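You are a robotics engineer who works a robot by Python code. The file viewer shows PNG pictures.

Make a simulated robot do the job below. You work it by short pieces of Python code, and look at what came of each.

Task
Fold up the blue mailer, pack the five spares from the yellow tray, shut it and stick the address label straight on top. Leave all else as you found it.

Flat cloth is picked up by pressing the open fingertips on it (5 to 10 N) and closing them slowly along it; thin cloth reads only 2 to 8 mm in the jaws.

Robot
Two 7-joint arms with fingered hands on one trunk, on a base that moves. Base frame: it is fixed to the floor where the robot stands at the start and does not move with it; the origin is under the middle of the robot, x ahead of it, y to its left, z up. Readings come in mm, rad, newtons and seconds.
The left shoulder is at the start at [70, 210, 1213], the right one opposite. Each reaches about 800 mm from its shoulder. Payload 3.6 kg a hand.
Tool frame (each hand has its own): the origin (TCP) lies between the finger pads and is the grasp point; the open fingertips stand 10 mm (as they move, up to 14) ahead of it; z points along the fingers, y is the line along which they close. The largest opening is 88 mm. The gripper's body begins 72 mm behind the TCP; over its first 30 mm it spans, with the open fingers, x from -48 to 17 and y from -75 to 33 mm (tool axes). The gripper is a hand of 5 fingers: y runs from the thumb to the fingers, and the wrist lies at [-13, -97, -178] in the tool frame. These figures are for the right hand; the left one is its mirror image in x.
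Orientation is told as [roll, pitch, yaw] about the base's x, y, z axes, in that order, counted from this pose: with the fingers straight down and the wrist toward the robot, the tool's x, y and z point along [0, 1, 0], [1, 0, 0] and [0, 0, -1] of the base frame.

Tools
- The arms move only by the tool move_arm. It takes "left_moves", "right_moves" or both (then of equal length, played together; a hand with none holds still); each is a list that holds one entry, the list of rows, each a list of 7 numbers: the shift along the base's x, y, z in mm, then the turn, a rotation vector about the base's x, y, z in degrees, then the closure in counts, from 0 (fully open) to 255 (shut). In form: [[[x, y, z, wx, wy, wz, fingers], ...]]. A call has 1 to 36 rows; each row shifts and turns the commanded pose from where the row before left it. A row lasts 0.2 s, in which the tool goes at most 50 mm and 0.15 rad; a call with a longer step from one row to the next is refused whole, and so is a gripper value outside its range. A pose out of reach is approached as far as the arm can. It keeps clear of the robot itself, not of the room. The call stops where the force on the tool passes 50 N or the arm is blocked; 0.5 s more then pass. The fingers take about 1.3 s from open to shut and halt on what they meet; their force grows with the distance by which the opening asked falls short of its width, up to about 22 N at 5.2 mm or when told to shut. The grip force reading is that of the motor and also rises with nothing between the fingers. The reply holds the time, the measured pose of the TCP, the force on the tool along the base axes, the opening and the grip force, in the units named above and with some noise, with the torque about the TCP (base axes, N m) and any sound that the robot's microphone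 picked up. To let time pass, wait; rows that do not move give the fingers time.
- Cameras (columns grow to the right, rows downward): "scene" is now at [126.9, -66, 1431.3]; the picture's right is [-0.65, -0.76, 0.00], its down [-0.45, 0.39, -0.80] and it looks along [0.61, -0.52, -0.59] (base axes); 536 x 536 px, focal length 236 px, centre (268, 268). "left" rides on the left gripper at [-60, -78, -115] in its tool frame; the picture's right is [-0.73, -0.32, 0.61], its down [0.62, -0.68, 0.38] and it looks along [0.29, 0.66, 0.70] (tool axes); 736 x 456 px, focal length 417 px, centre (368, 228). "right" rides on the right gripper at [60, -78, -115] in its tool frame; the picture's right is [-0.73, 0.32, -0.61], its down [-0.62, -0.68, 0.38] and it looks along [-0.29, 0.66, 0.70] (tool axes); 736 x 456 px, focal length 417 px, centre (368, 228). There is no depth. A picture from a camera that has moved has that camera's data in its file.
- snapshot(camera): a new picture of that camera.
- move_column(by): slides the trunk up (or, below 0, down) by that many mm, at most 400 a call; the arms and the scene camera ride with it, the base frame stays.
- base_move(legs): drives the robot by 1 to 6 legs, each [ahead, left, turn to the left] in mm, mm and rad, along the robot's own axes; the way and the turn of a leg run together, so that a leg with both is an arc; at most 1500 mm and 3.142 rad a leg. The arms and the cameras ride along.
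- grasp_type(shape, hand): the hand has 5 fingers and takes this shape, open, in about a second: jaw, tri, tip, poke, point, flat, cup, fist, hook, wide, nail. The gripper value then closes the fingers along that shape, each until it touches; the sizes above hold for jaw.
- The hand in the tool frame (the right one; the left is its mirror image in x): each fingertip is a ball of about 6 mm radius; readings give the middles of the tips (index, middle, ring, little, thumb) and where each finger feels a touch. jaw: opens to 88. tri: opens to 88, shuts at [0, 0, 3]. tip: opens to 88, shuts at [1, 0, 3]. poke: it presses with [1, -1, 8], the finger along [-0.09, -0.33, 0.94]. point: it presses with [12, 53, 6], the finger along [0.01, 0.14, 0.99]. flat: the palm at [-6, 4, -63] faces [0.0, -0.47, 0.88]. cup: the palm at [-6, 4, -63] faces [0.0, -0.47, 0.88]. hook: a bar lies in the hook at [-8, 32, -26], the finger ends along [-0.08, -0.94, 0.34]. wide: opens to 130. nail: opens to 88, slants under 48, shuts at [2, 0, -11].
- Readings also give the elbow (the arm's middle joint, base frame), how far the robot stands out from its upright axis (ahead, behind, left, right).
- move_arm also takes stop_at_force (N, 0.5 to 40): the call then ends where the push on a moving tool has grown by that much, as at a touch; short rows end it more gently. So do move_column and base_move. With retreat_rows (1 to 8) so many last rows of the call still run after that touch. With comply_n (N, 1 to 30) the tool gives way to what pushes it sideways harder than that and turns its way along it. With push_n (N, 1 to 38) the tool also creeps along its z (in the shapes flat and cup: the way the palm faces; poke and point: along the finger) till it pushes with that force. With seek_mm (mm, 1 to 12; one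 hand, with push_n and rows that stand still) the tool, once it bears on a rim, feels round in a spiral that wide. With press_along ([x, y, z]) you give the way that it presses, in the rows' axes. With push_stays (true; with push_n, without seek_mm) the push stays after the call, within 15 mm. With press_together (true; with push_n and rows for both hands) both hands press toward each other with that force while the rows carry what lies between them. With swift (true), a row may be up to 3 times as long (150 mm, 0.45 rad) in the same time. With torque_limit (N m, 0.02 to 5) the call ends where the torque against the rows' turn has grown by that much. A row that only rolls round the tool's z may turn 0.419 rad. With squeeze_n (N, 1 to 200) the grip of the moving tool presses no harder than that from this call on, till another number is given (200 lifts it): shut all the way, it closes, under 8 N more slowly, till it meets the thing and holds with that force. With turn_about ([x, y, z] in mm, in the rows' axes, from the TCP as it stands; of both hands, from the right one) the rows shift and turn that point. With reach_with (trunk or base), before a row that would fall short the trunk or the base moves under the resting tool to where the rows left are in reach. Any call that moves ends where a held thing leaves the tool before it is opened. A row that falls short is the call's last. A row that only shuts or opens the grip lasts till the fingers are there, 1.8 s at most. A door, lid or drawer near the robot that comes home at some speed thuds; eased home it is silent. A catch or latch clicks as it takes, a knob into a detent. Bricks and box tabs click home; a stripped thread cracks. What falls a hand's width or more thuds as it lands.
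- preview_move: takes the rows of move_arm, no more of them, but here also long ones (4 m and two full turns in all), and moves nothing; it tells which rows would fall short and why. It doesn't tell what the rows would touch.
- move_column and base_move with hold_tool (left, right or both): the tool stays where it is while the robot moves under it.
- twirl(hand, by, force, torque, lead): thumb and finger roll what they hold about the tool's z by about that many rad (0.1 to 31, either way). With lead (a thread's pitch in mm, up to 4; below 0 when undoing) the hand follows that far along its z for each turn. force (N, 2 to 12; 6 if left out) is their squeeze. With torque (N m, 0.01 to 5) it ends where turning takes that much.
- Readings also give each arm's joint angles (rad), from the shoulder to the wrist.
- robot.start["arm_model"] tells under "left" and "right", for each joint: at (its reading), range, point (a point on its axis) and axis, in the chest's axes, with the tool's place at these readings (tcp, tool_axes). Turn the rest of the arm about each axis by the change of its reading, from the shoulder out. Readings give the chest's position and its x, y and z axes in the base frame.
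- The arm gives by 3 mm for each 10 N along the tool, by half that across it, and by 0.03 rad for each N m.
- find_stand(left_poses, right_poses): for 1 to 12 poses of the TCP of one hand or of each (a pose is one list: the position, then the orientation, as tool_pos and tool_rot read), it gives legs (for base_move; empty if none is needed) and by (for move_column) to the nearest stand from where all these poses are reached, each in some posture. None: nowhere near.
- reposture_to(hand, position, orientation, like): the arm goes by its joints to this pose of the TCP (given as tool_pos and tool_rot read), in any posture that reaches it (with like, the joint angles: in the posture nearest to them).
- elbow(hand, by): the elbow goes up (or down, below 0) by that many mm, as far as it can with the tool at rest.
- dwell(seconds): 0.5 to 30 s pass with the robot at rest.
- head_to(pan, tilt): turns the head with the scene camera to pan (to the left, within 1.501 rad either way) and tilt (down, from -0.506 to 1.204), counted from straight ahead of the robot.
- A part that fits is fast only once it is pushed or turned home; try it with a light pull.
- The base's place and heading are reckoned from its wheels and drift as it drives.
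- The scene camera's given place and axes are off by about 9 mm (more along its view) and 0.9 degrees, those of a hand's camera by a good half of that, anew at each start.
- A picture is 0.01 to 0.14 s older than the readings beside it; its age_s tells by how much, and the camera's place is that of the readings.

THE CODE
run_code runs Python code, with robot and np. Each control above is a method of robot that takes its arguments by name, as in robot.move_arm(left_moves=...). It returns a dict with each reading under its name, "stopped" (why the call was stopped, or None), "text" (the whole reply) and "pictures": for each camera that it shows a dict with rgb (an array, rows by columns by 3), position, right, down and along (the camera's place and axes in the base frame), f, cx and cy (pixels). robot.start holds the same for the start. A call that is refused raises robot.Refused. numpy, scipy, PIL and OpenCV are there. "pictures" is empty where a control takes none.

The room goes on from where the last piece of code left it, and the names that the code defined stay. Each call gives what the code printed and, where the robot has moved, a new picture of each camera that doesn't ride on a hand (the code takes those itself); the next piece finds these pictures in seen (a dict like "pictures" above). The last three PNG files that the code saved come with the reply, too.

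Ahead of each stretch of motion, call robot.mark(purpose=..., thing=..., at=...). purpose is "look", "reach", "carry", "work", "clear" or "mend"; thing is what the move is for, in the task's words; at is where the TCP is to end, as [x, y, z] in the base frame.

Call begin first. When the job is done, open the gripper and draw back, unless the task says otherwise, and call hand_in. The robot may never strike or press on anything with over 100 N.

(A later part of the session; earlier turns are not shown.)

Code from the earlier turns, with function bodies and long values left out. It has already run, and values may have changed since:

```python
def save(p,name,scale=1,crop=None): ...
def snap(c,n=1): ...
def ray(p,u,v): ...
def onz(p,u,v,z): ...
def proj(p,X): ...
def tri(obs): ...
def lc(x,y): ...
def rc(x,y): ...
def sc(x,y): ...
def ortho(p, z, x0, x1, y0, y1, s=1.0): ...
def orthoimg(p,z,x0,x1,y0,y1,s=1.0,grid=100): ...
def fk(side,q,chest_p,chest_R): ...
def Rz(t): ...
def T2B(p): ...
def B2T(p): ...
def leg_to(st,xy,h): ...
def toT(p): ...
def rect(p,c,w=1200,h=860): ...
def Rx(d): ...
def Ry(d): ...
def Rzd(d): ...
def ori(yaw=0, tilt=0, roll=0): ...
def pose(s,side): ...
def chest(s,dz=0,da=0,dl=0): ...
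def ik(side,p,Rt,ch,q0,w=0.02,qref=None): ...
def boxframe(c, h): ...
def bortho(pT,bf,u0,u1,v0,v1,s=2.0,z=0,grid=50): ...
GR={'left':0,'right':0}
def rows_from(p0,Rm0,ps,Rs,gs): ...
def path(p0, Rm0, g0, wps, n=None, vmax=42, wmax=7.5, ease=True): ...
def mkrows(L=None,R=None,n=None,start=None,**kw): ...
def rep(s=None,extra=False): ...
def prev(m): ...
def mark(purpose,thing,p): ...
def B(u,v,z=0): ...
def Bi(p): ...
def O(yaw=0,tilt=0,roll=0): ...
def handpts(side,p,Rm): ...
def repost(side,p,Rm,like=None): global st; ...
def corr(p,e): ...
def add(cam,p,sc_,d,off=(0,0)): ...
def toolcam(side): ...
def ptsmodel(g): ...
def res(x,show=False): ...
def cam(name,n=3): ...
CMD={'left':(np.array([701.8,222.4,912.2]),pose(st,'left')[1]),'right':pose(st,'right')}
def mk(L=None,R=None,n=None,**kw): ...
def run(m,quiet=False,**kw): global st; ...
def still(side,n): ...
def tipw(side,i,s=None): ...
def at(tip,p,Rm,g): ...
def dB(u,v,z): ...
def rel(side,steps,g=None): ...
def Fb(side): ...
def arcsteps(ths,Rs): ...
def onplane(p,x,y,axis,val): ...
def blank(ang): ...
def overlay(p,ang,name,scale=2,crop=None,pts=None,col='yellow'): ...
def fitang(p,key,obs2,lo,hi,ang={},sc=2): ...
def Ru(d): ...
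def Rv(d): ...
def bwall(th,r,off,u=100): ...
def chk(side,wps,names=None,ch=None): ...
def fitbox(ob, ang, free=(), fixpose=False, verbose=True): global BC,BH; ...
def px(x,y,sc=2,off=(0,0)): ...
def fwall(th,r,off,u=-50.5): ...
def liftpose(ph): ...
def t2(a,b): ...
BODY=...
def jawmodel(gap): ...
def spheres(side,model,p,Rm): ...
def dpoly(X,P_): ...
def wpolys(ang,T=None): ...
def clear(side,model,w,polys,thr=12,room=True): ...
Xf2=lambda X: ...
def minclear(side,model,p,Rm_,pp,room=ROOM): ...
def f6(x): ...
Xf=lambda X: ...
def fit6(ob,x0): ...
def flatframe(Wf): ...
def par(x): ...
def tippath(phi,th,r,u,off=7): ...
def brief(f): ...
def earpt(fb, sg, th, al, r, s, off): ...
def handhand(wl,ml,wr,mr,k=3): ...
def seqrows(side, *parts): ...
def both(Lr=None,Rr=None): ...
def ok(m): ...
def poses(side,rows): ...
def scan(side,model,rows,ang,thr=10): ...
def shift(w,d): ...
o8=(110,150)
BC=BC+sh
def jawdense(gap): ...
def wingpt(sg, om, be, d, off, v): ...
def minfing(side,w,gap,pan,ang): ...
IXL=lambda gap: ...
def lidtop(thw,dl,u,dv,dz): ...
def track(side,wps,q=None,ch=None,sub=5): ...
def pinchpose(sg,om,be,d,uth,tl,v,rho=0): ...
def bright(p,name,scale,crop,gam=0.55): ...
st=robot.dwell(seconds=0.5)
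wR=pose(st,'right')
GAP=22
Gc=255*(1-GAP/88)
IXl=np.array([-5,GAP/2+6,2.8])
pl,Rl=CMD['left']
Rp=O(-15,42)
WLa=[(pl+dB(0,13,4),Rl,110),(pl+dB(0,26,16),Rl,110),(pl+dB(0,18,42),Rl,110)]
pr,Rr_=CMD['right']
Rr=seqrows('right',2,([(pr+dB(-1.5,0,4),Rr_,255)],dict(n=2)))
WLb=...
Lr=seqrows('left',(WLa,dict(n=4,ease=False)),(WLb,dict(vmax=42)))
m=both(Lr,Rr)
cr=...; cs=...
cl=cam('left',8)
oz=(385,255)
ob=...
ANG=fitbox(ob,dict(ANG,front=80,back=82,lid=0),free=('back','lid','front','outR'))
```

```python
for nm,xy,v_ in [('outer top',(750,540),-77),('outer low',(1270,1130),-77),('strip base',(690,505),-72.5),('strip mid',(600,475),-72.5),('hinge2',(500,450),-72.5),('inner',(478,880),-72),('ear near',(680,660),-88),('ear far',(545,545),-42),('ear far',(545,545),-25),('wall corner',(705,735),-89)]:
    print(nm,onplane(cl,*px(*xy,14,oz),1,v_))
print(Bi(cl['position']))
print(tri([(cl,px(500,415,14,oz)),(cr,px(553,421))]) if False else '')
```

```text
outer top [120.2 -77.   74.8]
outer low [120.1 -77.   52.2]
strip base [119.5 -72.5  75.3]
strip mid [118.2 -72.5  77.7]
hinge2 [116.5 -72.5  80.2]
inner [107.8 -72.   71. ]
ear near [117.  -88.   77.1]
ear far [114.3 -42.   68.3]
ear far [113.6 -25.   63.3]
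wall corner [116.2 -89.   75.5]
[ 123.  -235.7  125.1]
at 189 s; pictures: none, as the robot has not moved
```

```python
pl,Rl=pose(st,'left'); CMD['left']=(pl,Rl)
d0=np.array([118.5,-60.5,90.5])-Bi(tipw('left',0)); print(d0)
Lr=seqrows('left',([(pl+dB(d0[0],d0[1]*0.4,d0[2]*0.7),Rl,Gc),(pl+dB(*d0),Rl,Gc)],dict(n=3,ease=False)))
mark('work','top of the right side wall of the blue mailer',pl+dB(*d0)-[0,0,6])
run(both(Lr)); print(Fb('left'),Fb('right'),Bi(tipw('left',0)),Bi(tipw('left',4)))
run(rel('left',[(-0.3,0,-3)]*5),stop_at_force=17); print(Fb('left'),Fb('right'),Bi(tipw('left',0)),Bi(tipw('left',4)))
cl=cam('left',4); bright(cl,'l.png',6,(330,220,570,430),0.7)
cr=cam('right',3); overlay(cr,ANG,'r.png',2)
print([Bi(tipw('right',i)) for i in range(5)])
```

```text
[  9.3  15.5 -12.2]
  cmd-meas left [ 2.8  0.6 -0.1]
t 190.8 stopped: None
  left [587.1 162.8 941.3] yaw -40.9 tilt 41.8 roll -0.2 F [-6.1  2.8  2.1] gap 23.0 gf 0.1 q [0.03, 0.78, -0.93, 2.21, -0.63, -0.4, 1.13]
  right [629.6 157.6 895.4] yaw 62.9 tilt 0.1 roll 16.9 F [3.1 1.  9.1] gap 50.5 gf 5.0 q [1.67, 0.28, -2.45, 1.7, 2.84, -0.06, -0.87]
  > left_touch: [-, -, -, -, [1.0, -15.8, 4.8]]
  > right_touch: [[3.7, 29.3, 6.4], [-9.0, 30.5, 5.0], -, [-35.7, 28.4, -8.2], [0.0, -23.3, 3.3]]
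  > left joints allow a turn about the tool's z of: [2.094, -1.571]
[ 0.1 -6.7  2.1] [-2.3  2.4  9.1] [120.3 -62.8  90.5] [110.3 -89.5  65.5]
  cmd-meas left [ 4.1  2.  -9.6]
t 192.7 stopped: stopped in row 5 (left hand): the force on the tool changed by as much as was asked; the commanded pose now lies on the row's line, as far along as the tool got
  left [586.5 162.7 935.8] yaw -41.1 tilt 42.5 roll -0.1 F [-2.7 -3.3  6.3] gap 21.4 gf 0.0 q [-0.01, 0.77, -0.9, 2.19, -0.66, -0.35, 1.14]
  right [631.7 155.5 895.1] yaw 62.9 tilt 0.1 roll 16.9 F [0.4 2.  2.4] gap 50.5 gf 4.6 q [1.67, 0.28, -2.45, 1.7, 2.83, -0.07, -0.87]
  > left_touch: [[-1.9, 16.4, 6.0], -, -, -, [3.0, -14.3, 5.8]]
  > right_touch: [[3.9, 27.7, 6.0], [-10.0, 30.5, 5.2], [-22.5, 31.8, -0.5], [-36.5, 28.0, -8.3], [0.9, -24.4, 2.9]]
  > left joints allow a turn about the tool's z of: [2.094, -1.571]
  > stopped in row 5 (left hand): the force on the tool changed by as much as was asked; the commanded pose now lies on the row's line, as far along as the tool got
[ 4.2 -1.   6.3] [-2.  -0.5  2.4] [122.9 -62.4  85.7] [108.9 -86.8  62. ]
[array([ 67.6, -38.7,  32.3]), array([ 65.5, -24.3,  29.5]), array([ 64.1, -10.4,  28.4]), array([69. ,  6. , 35.3]), array([128.4, -34.8,  32.3])]
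at 193 s; pictures: scene, l.png, r.png
```

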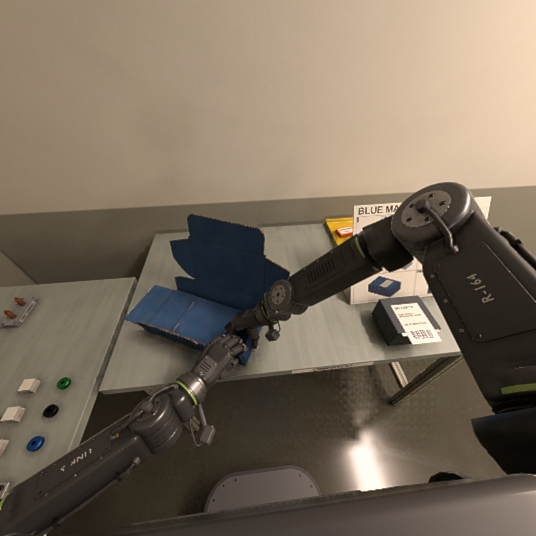

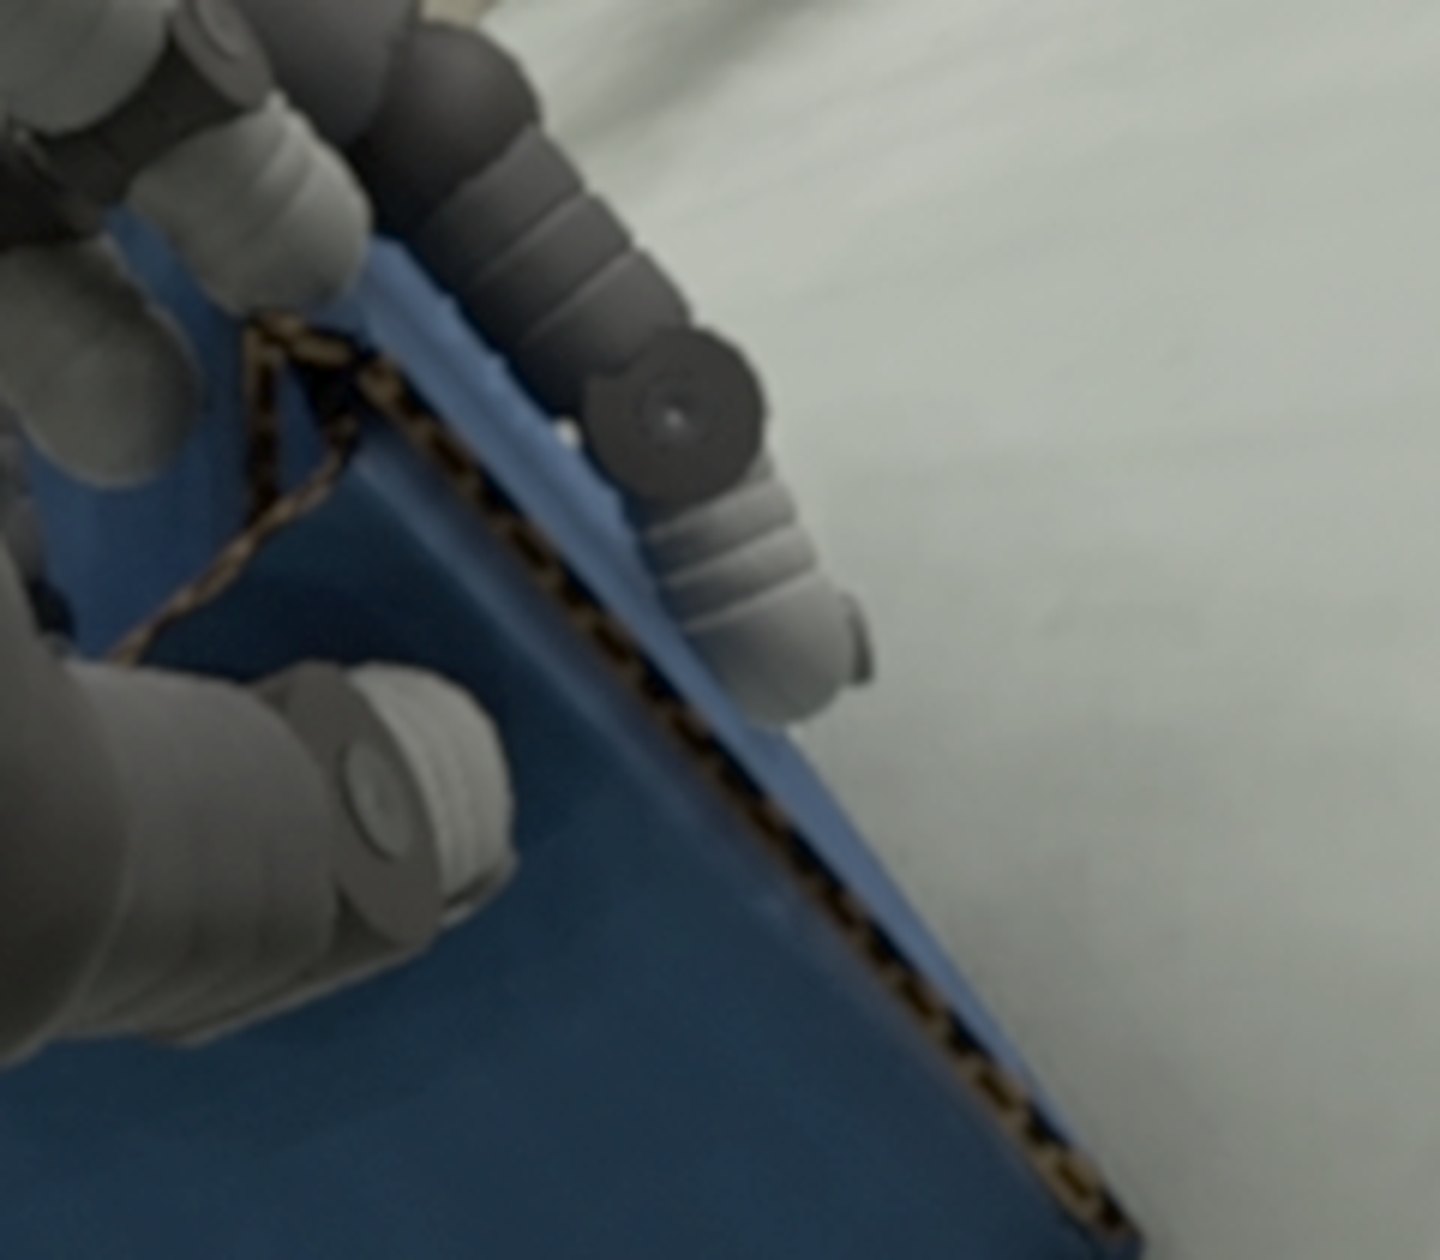

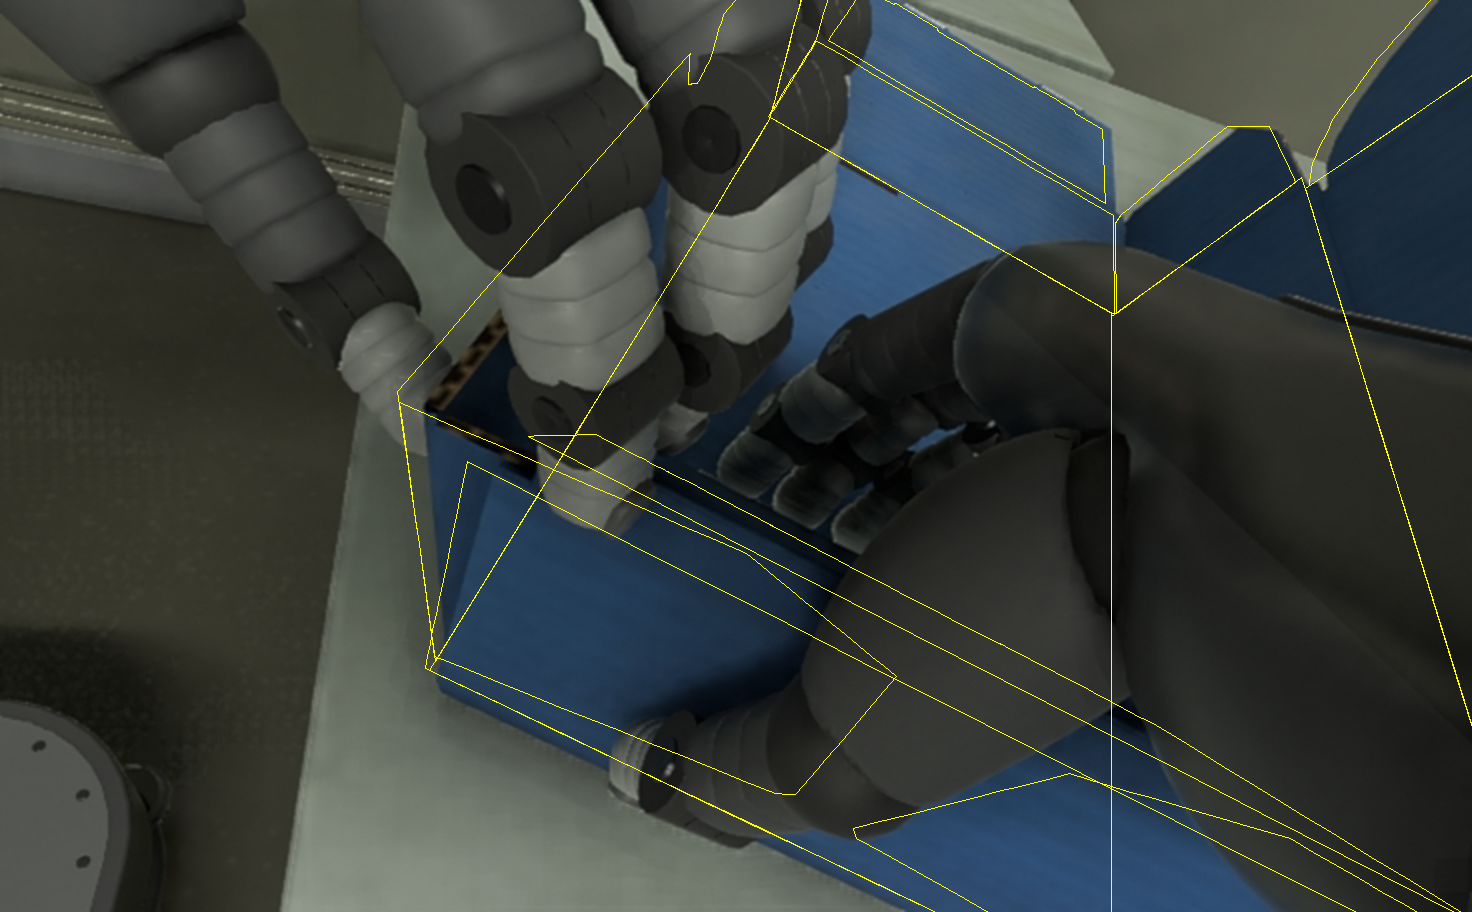

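```python
BC=BC+dB(1.5,3.5,0)
pl,Rl=pose(st,'left'); CMD['left']=(pl+[0,0,-2],Rl)
WIX=np.array([-5,71,-11.])
Rw=O(0,-8)
whov=at(WIX,B(-160,78,108),Rw,0)
WLb=[(pl+dB(-2,-12,14),Rl,Gc),(B(50,-85,120),O(-14,32),150),(B(-70,-50,135),O(-6,10),80),(whov[0],Rw,20)]
Lr=seqrows('left',(WLb,dict(vmax=42)))
pr,Rr_=pose(st,'right'); print('R cmd-meas',Bi(CMD['right'][0])-Bi(pr))
Rr=seqrows('right',2,([(pr+dB(1,0,-5.5),Rr_,255)],dict(n=2)))
scan('left',lambda g:jawdense(88*(1-g/255)),Lr,ANG,12)
print(Bi(whov[0]))
m=both(Lr,Rr)
if ok(m):
    mark('reach','left ears of the blue mailer',at(WIX,B(-160,100,52),Rw,0)[0])
    run(m); print(Fb('right'))
    st=robot.grasp_type(shape='wide',hand='left'); GR['left']=0
    print(st['left_fingertips'],st['left_finger_gap'])
    cs=cam('scene',3); overlay(cs,ANG,'o.png',5,(80,150,370,430))
    cr=cam('right',3); overlay(cr,ANG,'r.png',2)
    cl=cam('left',4); overlay(cl,ANG,'l.png',2)
```

```text
R cmd-meas [-3.6 -3.1  4.8]
l 0 [108. -93.  92.] [(9, 'th', 'front')]
[-165.     6.2  107. ]
9 rows: every row is in reach
  cmd-meas left [-1.6 -1.7  0.4]
  cmd-meas right [-0.1  2.4  1.5]
t 195.1 stopped: None
  left [786.5 375.1 966.6] yaw -25.9 tilt -8.6 roll 0.1 F [ 0.6  0.5 -0.2] gap 80.9 gf 0.1 q [1.09, 0.86, -1.23, 1.54, 1.17, -1.04, 0.2]
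  right [631.4 152.3 888.1] yaw 62.9 tilt 0.2 roll 16.7 F [ 0.   3.5 10.1] gap 49.2 gf 6.9 q [1.65, 0.3, -2.44, 1.69, 2.82, -0.06, -0.88]
  > right_touch: [[5.5, 29.6, 4.7], [-8.4, 29.7, 2.0], -, [-36.3, 28.5, -9.5], [-0.6, -23.2, 2.1]]
  > left joints allow a turn about the tool's z of: [1.047, -1.92]
  > right joints allow a turn about the tool's z of: [0.175, -1.396]
[-3.1 -1.5 10.1]
[[-4.6, 69.9, -12.1], [9.5, 69.1, -10.2], [23.7, 67.9, -11.8], [38.1, 64.4, -30.1], [-0.2, -69.8, -10.8]] 127.3
at 196 s; pictures: scene, o.png, r.png, l.png
```

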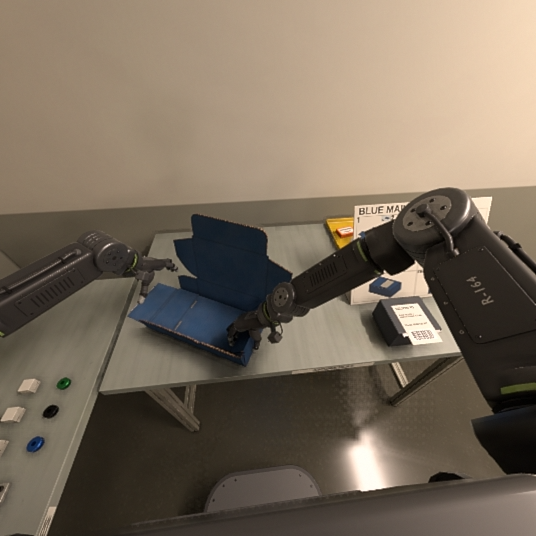

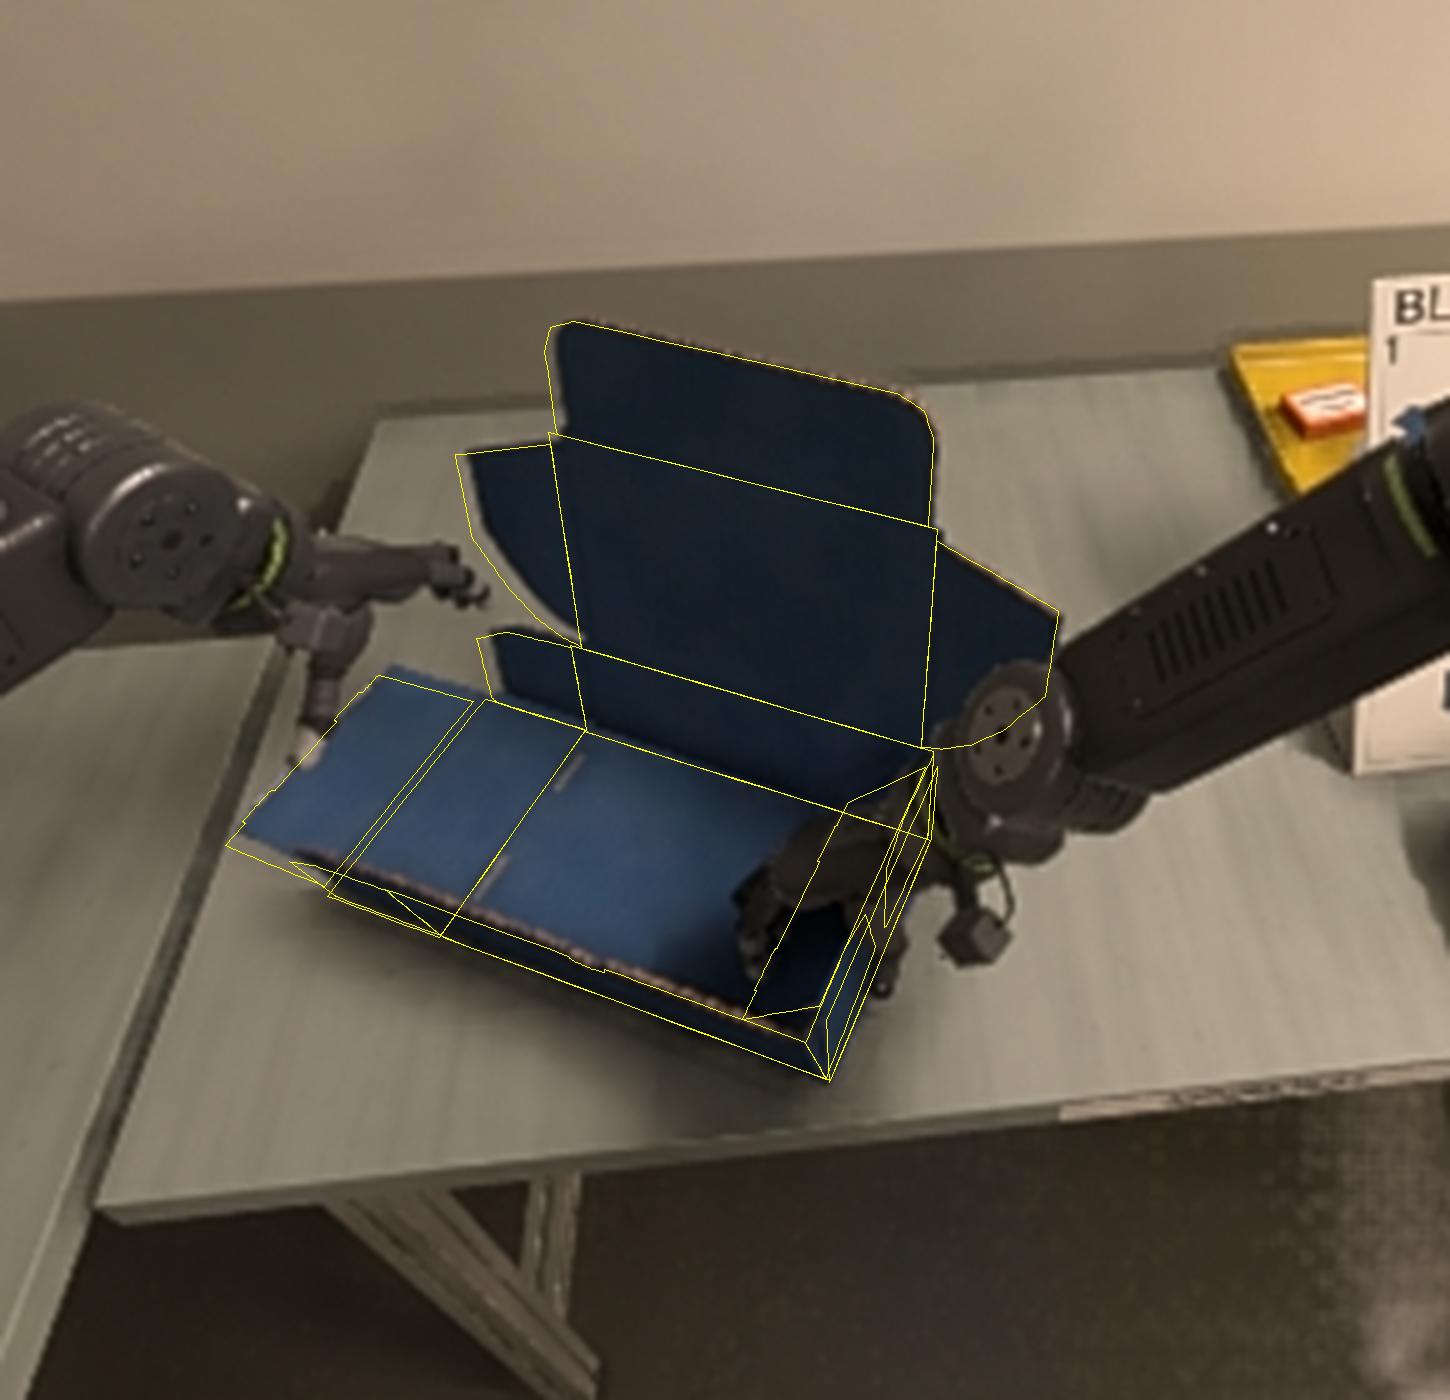

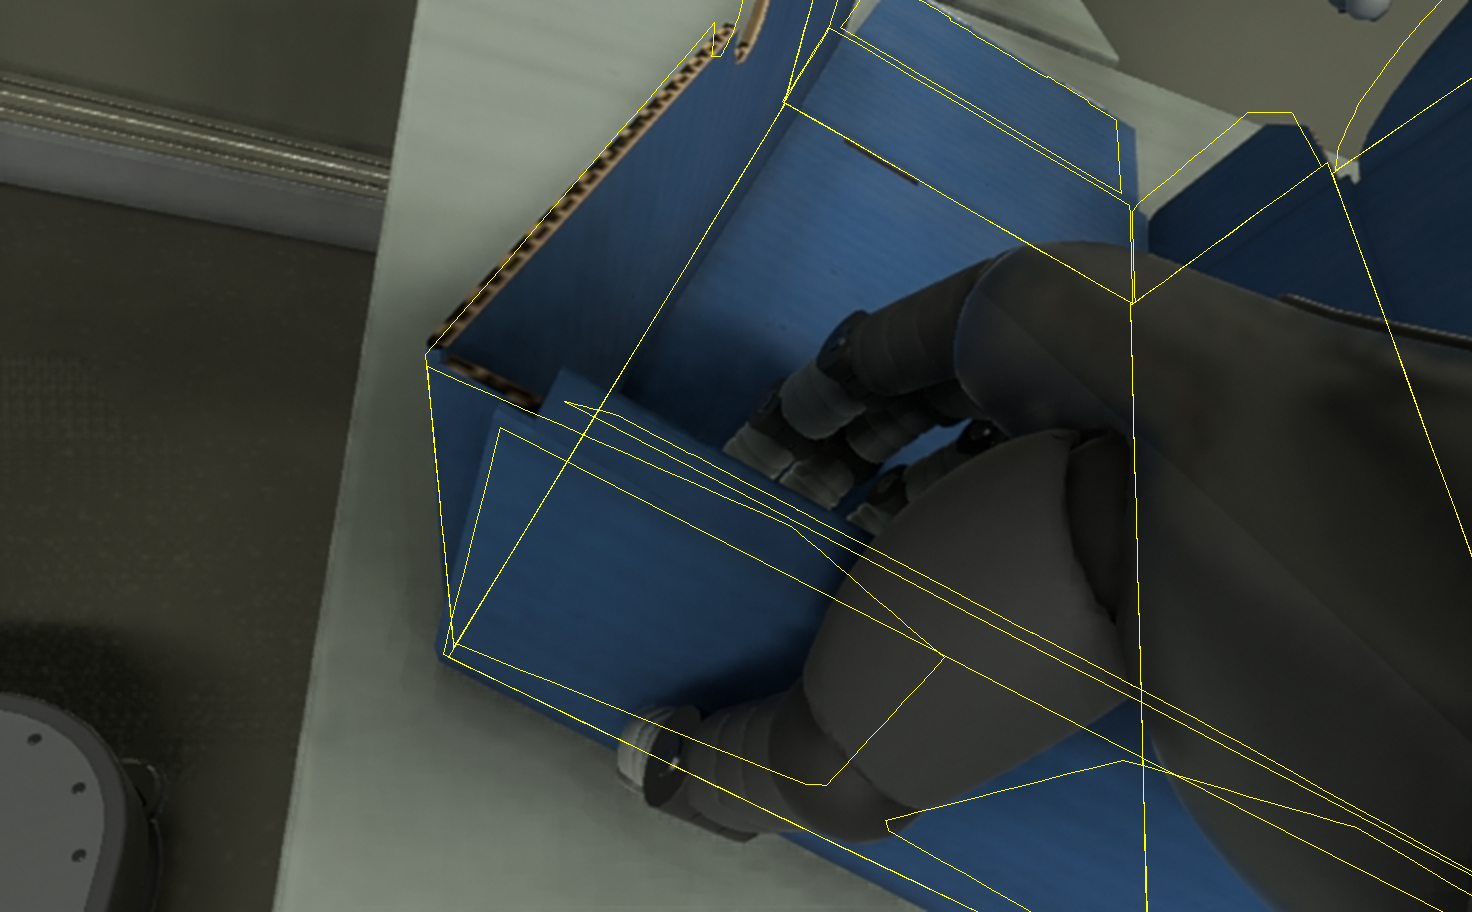

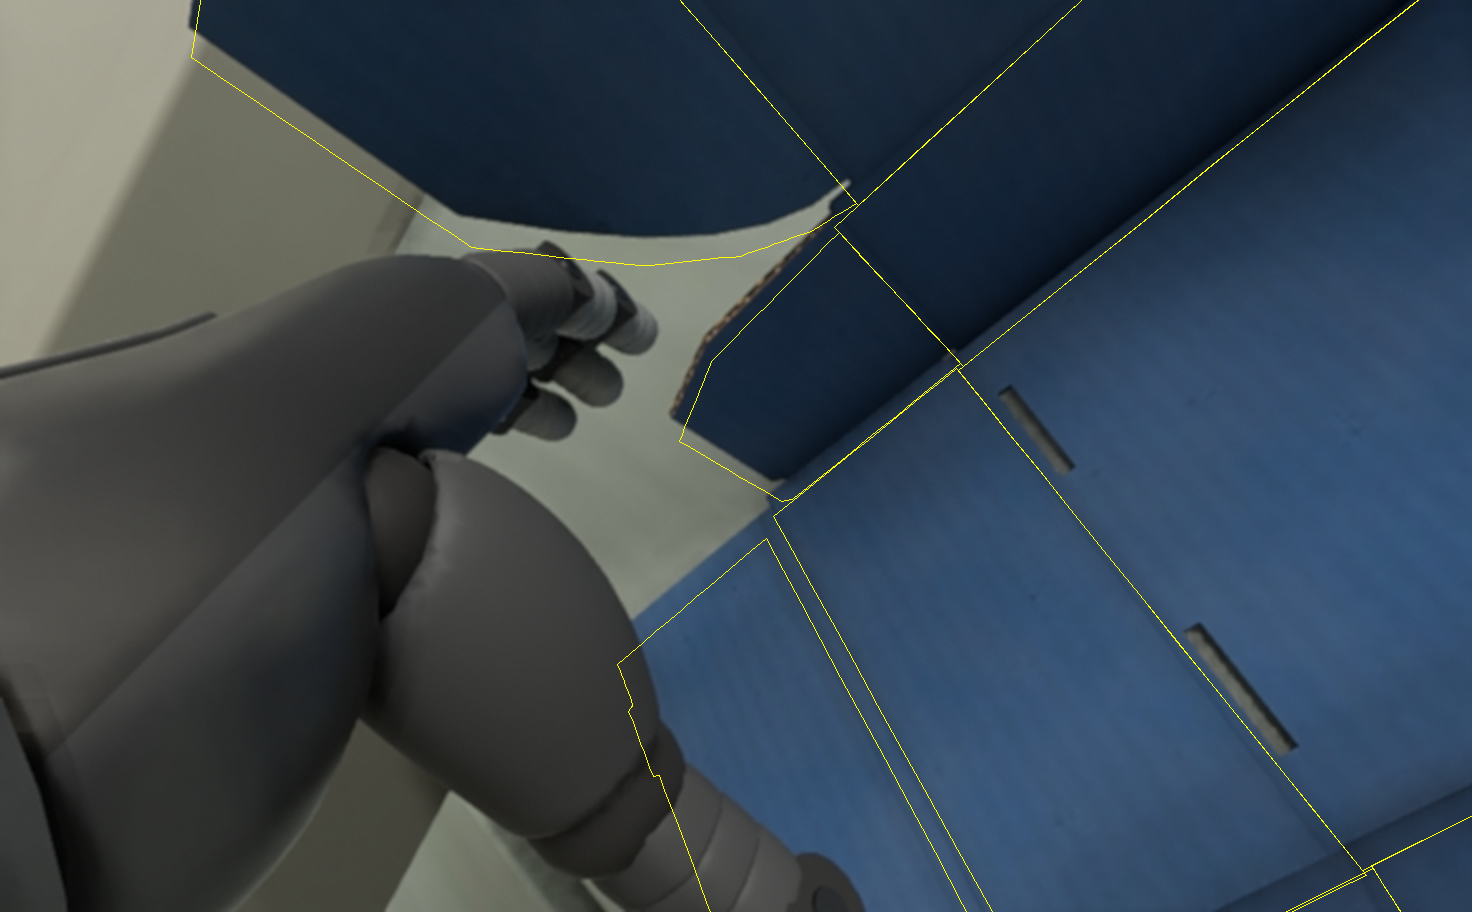

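```python
o10=(80,150)
ob=[(cs,('inL',2),px(388,665,5,o10)),(cs,('inL',11),px(240,833,5,o10)),(cs,('dustL',5),px(467,454,5,o10)),(cs,('dustR',5),px(1060,612,5,o10)),
    (cr,(119.7,-77,1),px(438,650)),(cr,('outR',3),px(498,410)),(cr,('front',2),px(432,345)),(cr,('earBL',3),px(1265,124)),(cr,('earBL',4),px(1307,126)),(cr,('inL',2),px(1134,130)),
    (cl,(-114.1,40.7,1.5),px(1036,429)),(cl,(-114.1,-40.7,1.5),px(1241,689)),(cl,('earBL',3),px(672,414)),(cl,('earBL',4),px(707,338)),(cl,('dustL',4),px(460,214)),(cl,('dustL',5),px(189,27))]
ANG=fitbox(ob,dict(ANG,front=81,back=82,lid=-2),free=('back','lid','front','outR'))
print([Bi(tipw('right',i)) for i in range(5)])
print([Bi(tipw('left',i)) for i in range(5)])
def widemodel():
    H=[]
    for n,x,y,z in [('1',4.6,70,-12),('2',-9.5,69.5,-10.2),('3',-23.7,68.5,-11.8),('4',-38,65,-30)]:
        a_=np.array([x,y,z]); b_=np.array([x,y-1,z-16]); c_=np.array([x,y-10,z-37]); d_=np.array([x,22,-75])
        H+=[('tip'+n,a_,6),('td'+n,(a_+b_)/2,6.5),('dip'+n,b_,7),('dp'+n,(b_+c_)/2,7),('pip'+n,c_,8),('pm'+n,(c_+d_)/2,9)]
    return H+[('th',(0,-70,-10.8),6),('thd',(0,-66,-19),7),('thIP',(0,-62,-28),8),('thp',(0,-54,-42),9),('thMCP',(0,-46,-56),12),('thB',(0,-33,-78),17)]+BODY
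WIX=np.array([-4.6,70,-12.]); WTH=np.array([0,-70,-10.8])
seq=[((-162,92,90),-10,0),((-162,101,66),-12,0),((-162,100,52),-12,0),((-161,75,52),-12,20),((-159,44,52),-12,45),((-159,44,52),0,45)]
W=[]
for pt_,tl,al in seq:
    w=at(WIX,B(*pt_),O(0,tl),0); W.append(w)
    print(pt_,'thumb',np.round(Bi(w[0]+w[1]@WTH)),clear('left',widemodel(),w,wpolys(dict(ANG,earBL=al)),9)[:5])
chk('left',W)
```

```text
BC [708.5 226.5 860. ] BH -27.3 {'front': 80.7, 'back': 80.4, 'earBR': 90, 'earFR': 90, 'outR': 87.5, 'inR': 142, 'lid': 0.4} res [ 0.3  0.9 -2.4  0.4 -0.1 -1.8  1.4  1.4  0.7 -0.8  0.4  0.3  0.2 -0.6 -0.4  1.1  1.2  0.4 -2.   0.1 -0.1  0.4 -0.3 -0.2  2.2  1.3  0.6 -0.7  6.5  2.7  5.3
 -0.3]
[array([ 70.4, -40.5,  28. ]), array([ 68.1, -27. ,  22. ]), array([ 70.5, -12.7,  21.3]), array([70.5,  1.6, 27.7]), array([128.3, -34.7,  26.2])]
[array([-164.9,   72.4,  107.9]), array([-179. ,   71. ,  106.2]), array([-193.1,   69.6,  108. ]), array([-207.5,   68.5,  126.7]), array([-165.4,  -66. ,  127.1])]
(-162, 92, 90) thumb [-167.  -46.  113.] [(-3, 'dp1', 'dustL'), (-1, 'dip1', 'dustL'), (0, 'pip1', 'dustL'), (3, 'td1', 'dustL'), (4, 'pip2', 'dustL')]
(-162, 101, 66) thumb [-167.  -36.   94.] [(0, 'pip1', 'dustL'), (4, 'pm1', 'dustL'), (8, 'pm2', 'dustL'), (8, 'td1', 'earBL'), (8, 'tip1', 'earBL')]
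(-162, 100, 52) thumb [-167.  -37.   80.] [(4, 'pm1', 'dustL'), (8, 'dip1', 'earBL'), (8, 'dip2', 'earBL'), (8, 'dp1', 'earBL'), (8, 'pip1', 'dustL')]
(-161, 75, 52) thumb [-166.  -62.   80.] [(-1, 'dip1', 'earBL'), (-1, 'td1', 'earBL'), (0, 'dp1', 'earBL'), (0, 'tip1', 'earBL'), (3, 'dip2', 'earBL')]
(-159, 44, 52) thumb [-164.  -93.   80.] [(-6, 'dip1', 'earBL'), (-5, 'td1', 'earBL'), (-5, 'tip1', 'earBL'), (2, 'dp1', 'earBL'), (4, 'dip2', 'earBL')]
(-159, 44, 52) thumb [-164.  -96.   51.] [(-7, 'thIP', 'earFL'), (-6, 'dip1', 'earBL'), (-6, 'td1', 'earBL'), (-5, 'tip1', 'earBL'), (-1, 'thd', 'earFL')]
l 0 tcp [803.5 365.  950.3] [1.17, 0.78, -1.36, 1.4, 1.24, -0.99, 0.15] err 0.0 m 0.43 j6 elb [ 498.1  545.2 1184. ] wr [ 751.9  405.6 1142.3]
l 1 tcp [811.6 360.8 928.8] [1.18, 0.72, -1.41, 1.29, 1.27, -0.97, 0.11] err 0.0 m 0.45 j6 elb [ 510.1  528.6 1179.9] wr [ 766.   398.4 1122.9]
l 2 tcp [810.7 361.3 914.8] [1.16, 0.71, -1.41, 1.26, 1.26, -0.94, 0.1] err 0.0 m 0.47 j6 elb [ 509.5  526.  1173.6] wr [ 765.1  398.8 1108.9]
l 3 tcp [788.  371.9 914.8] [1.14, 0.79, -1.41, 1.39, 1.23, -0.94, 0.15] err 0.0 m 0.48 j6 elb [ 492.8  547.  1175.4] wr [ 742.4  409.4 1108.9]
l 4 tcp [759.6 384.3 914.8] [1.1, 0.89, -1.41, 1.53, 1.2, -0.93, 0.21] err 0.0 m 0.48 j6 elb [ 471.1  569.7 1178.3] wr [ 713.9  421.9 1108.9]
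l 5 tcp [760.4 383.9 900. ] [0.93, 0.97, -1.31, 1.61, 1.04, -0.69, 0.26] err 0.0 m 0.72 j6 elb [ 440.1  585.6 1159.6] wr [ 680.   439.3 1077.8]
at 196 s; pictures: none, as the robot has not moved
```

```python
seq=[((-173,84,88),-11,0),((-174,99,74),-12,0),((-172,100,52),-12,0),((-165,76,51),-12,15),((-161,46,52),-12,45)]
W=[]
for pt_,tl,al in seq:
    w=at(WIX,B(*pt_),O(0,tl),0); W.append(w)
    print(pt_,clear('left',widemodel(),w,wpolys(dict(ANG,earBL=al)),7)[:4])
CMD['left']=(pose(st,'left')[0],CMD['left'][1])
Lr=seqrows('left',(W[:3],dict(n=4,ease=False)),(W[3:],dict(n=5)))
m=both(Lr)
if ok(m):
    mark('work','left rear ear of the blue mailer',W[-1][0])
    run(m); print(Fb('left'),Fb('right'),[Bi(tipw('left',i)) for i in (0,4)])
    ANG['earBL']=45
    cs=cam('scene',3); overlay(cs,ANG,'o.png',5,(80,150,370,430))
    cr=cam('right',3); overlay(cr,ANG,'r.png',2)
    cl=cam('left',4); overlay(cl,ANG,'l.png',2)
```

```text
(-173, 84, 88) []
(-174, 99, 74) [(4, 'pip1', 'dustL')]
(-172, 100, 52) []
(-165, 76, 51) [(-3, 'dip1', 'earBL'), (-2, 'td1', 'earBL'), (-2, 'tip1', 'earBL'), (0, 'dp1', 'earBL')]
(-161, 46, 52) [(-3, 'dip1', 'earBL'), (-2, 'td1', 'earBL'), (-2, 'tip1', 'earBL'), (2, 'dp1', 'earBL')]
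9 rows: every row is in reach
  cmd-meas left [-2.8 -0.5  1.5]
t 198.5 stopped: None
  left [765.  385.7 913.3] yaw -27.2 tilt -12.1 roll 0.3 F [-0.  -0.2  0.1] gap 130.0 gf 0.1 q [1.02, 0.87, -1.28, 1.51, 1.15, -0.98, 0.17]
  right [631.2 151.7 887.7] yaw 63.0 tilt -0.1 roll 17.1 F [-0.4  1.4 10.5] gap 43.3 gf 22.0 q [1.65, 0.3, -2.44, 1.69, 2.82, -0.07, -0.88]
  > left_touch: [[-12.4, 58.8, -29.5], -, -, -, -]
  > right_touch: [[4.5, 28.0, 5.1], [-9.4, 28.9, 3.7], [-23.0, 26.9, -3.9], [-35.9, 26.6, -9.3], [0.7, -22.1, 2.2]]
  > left joints allow a turn about the tool's z of: [1.047, -1.92]
[0.2 0.1 0.1] [-1.  -1.  10.5] [array([-160.7,   48.7,   50.6]), array([-166.8,  -89.2,   81.5])]
at 198 s; pictures: scene, o.png, r.png, l.png
```

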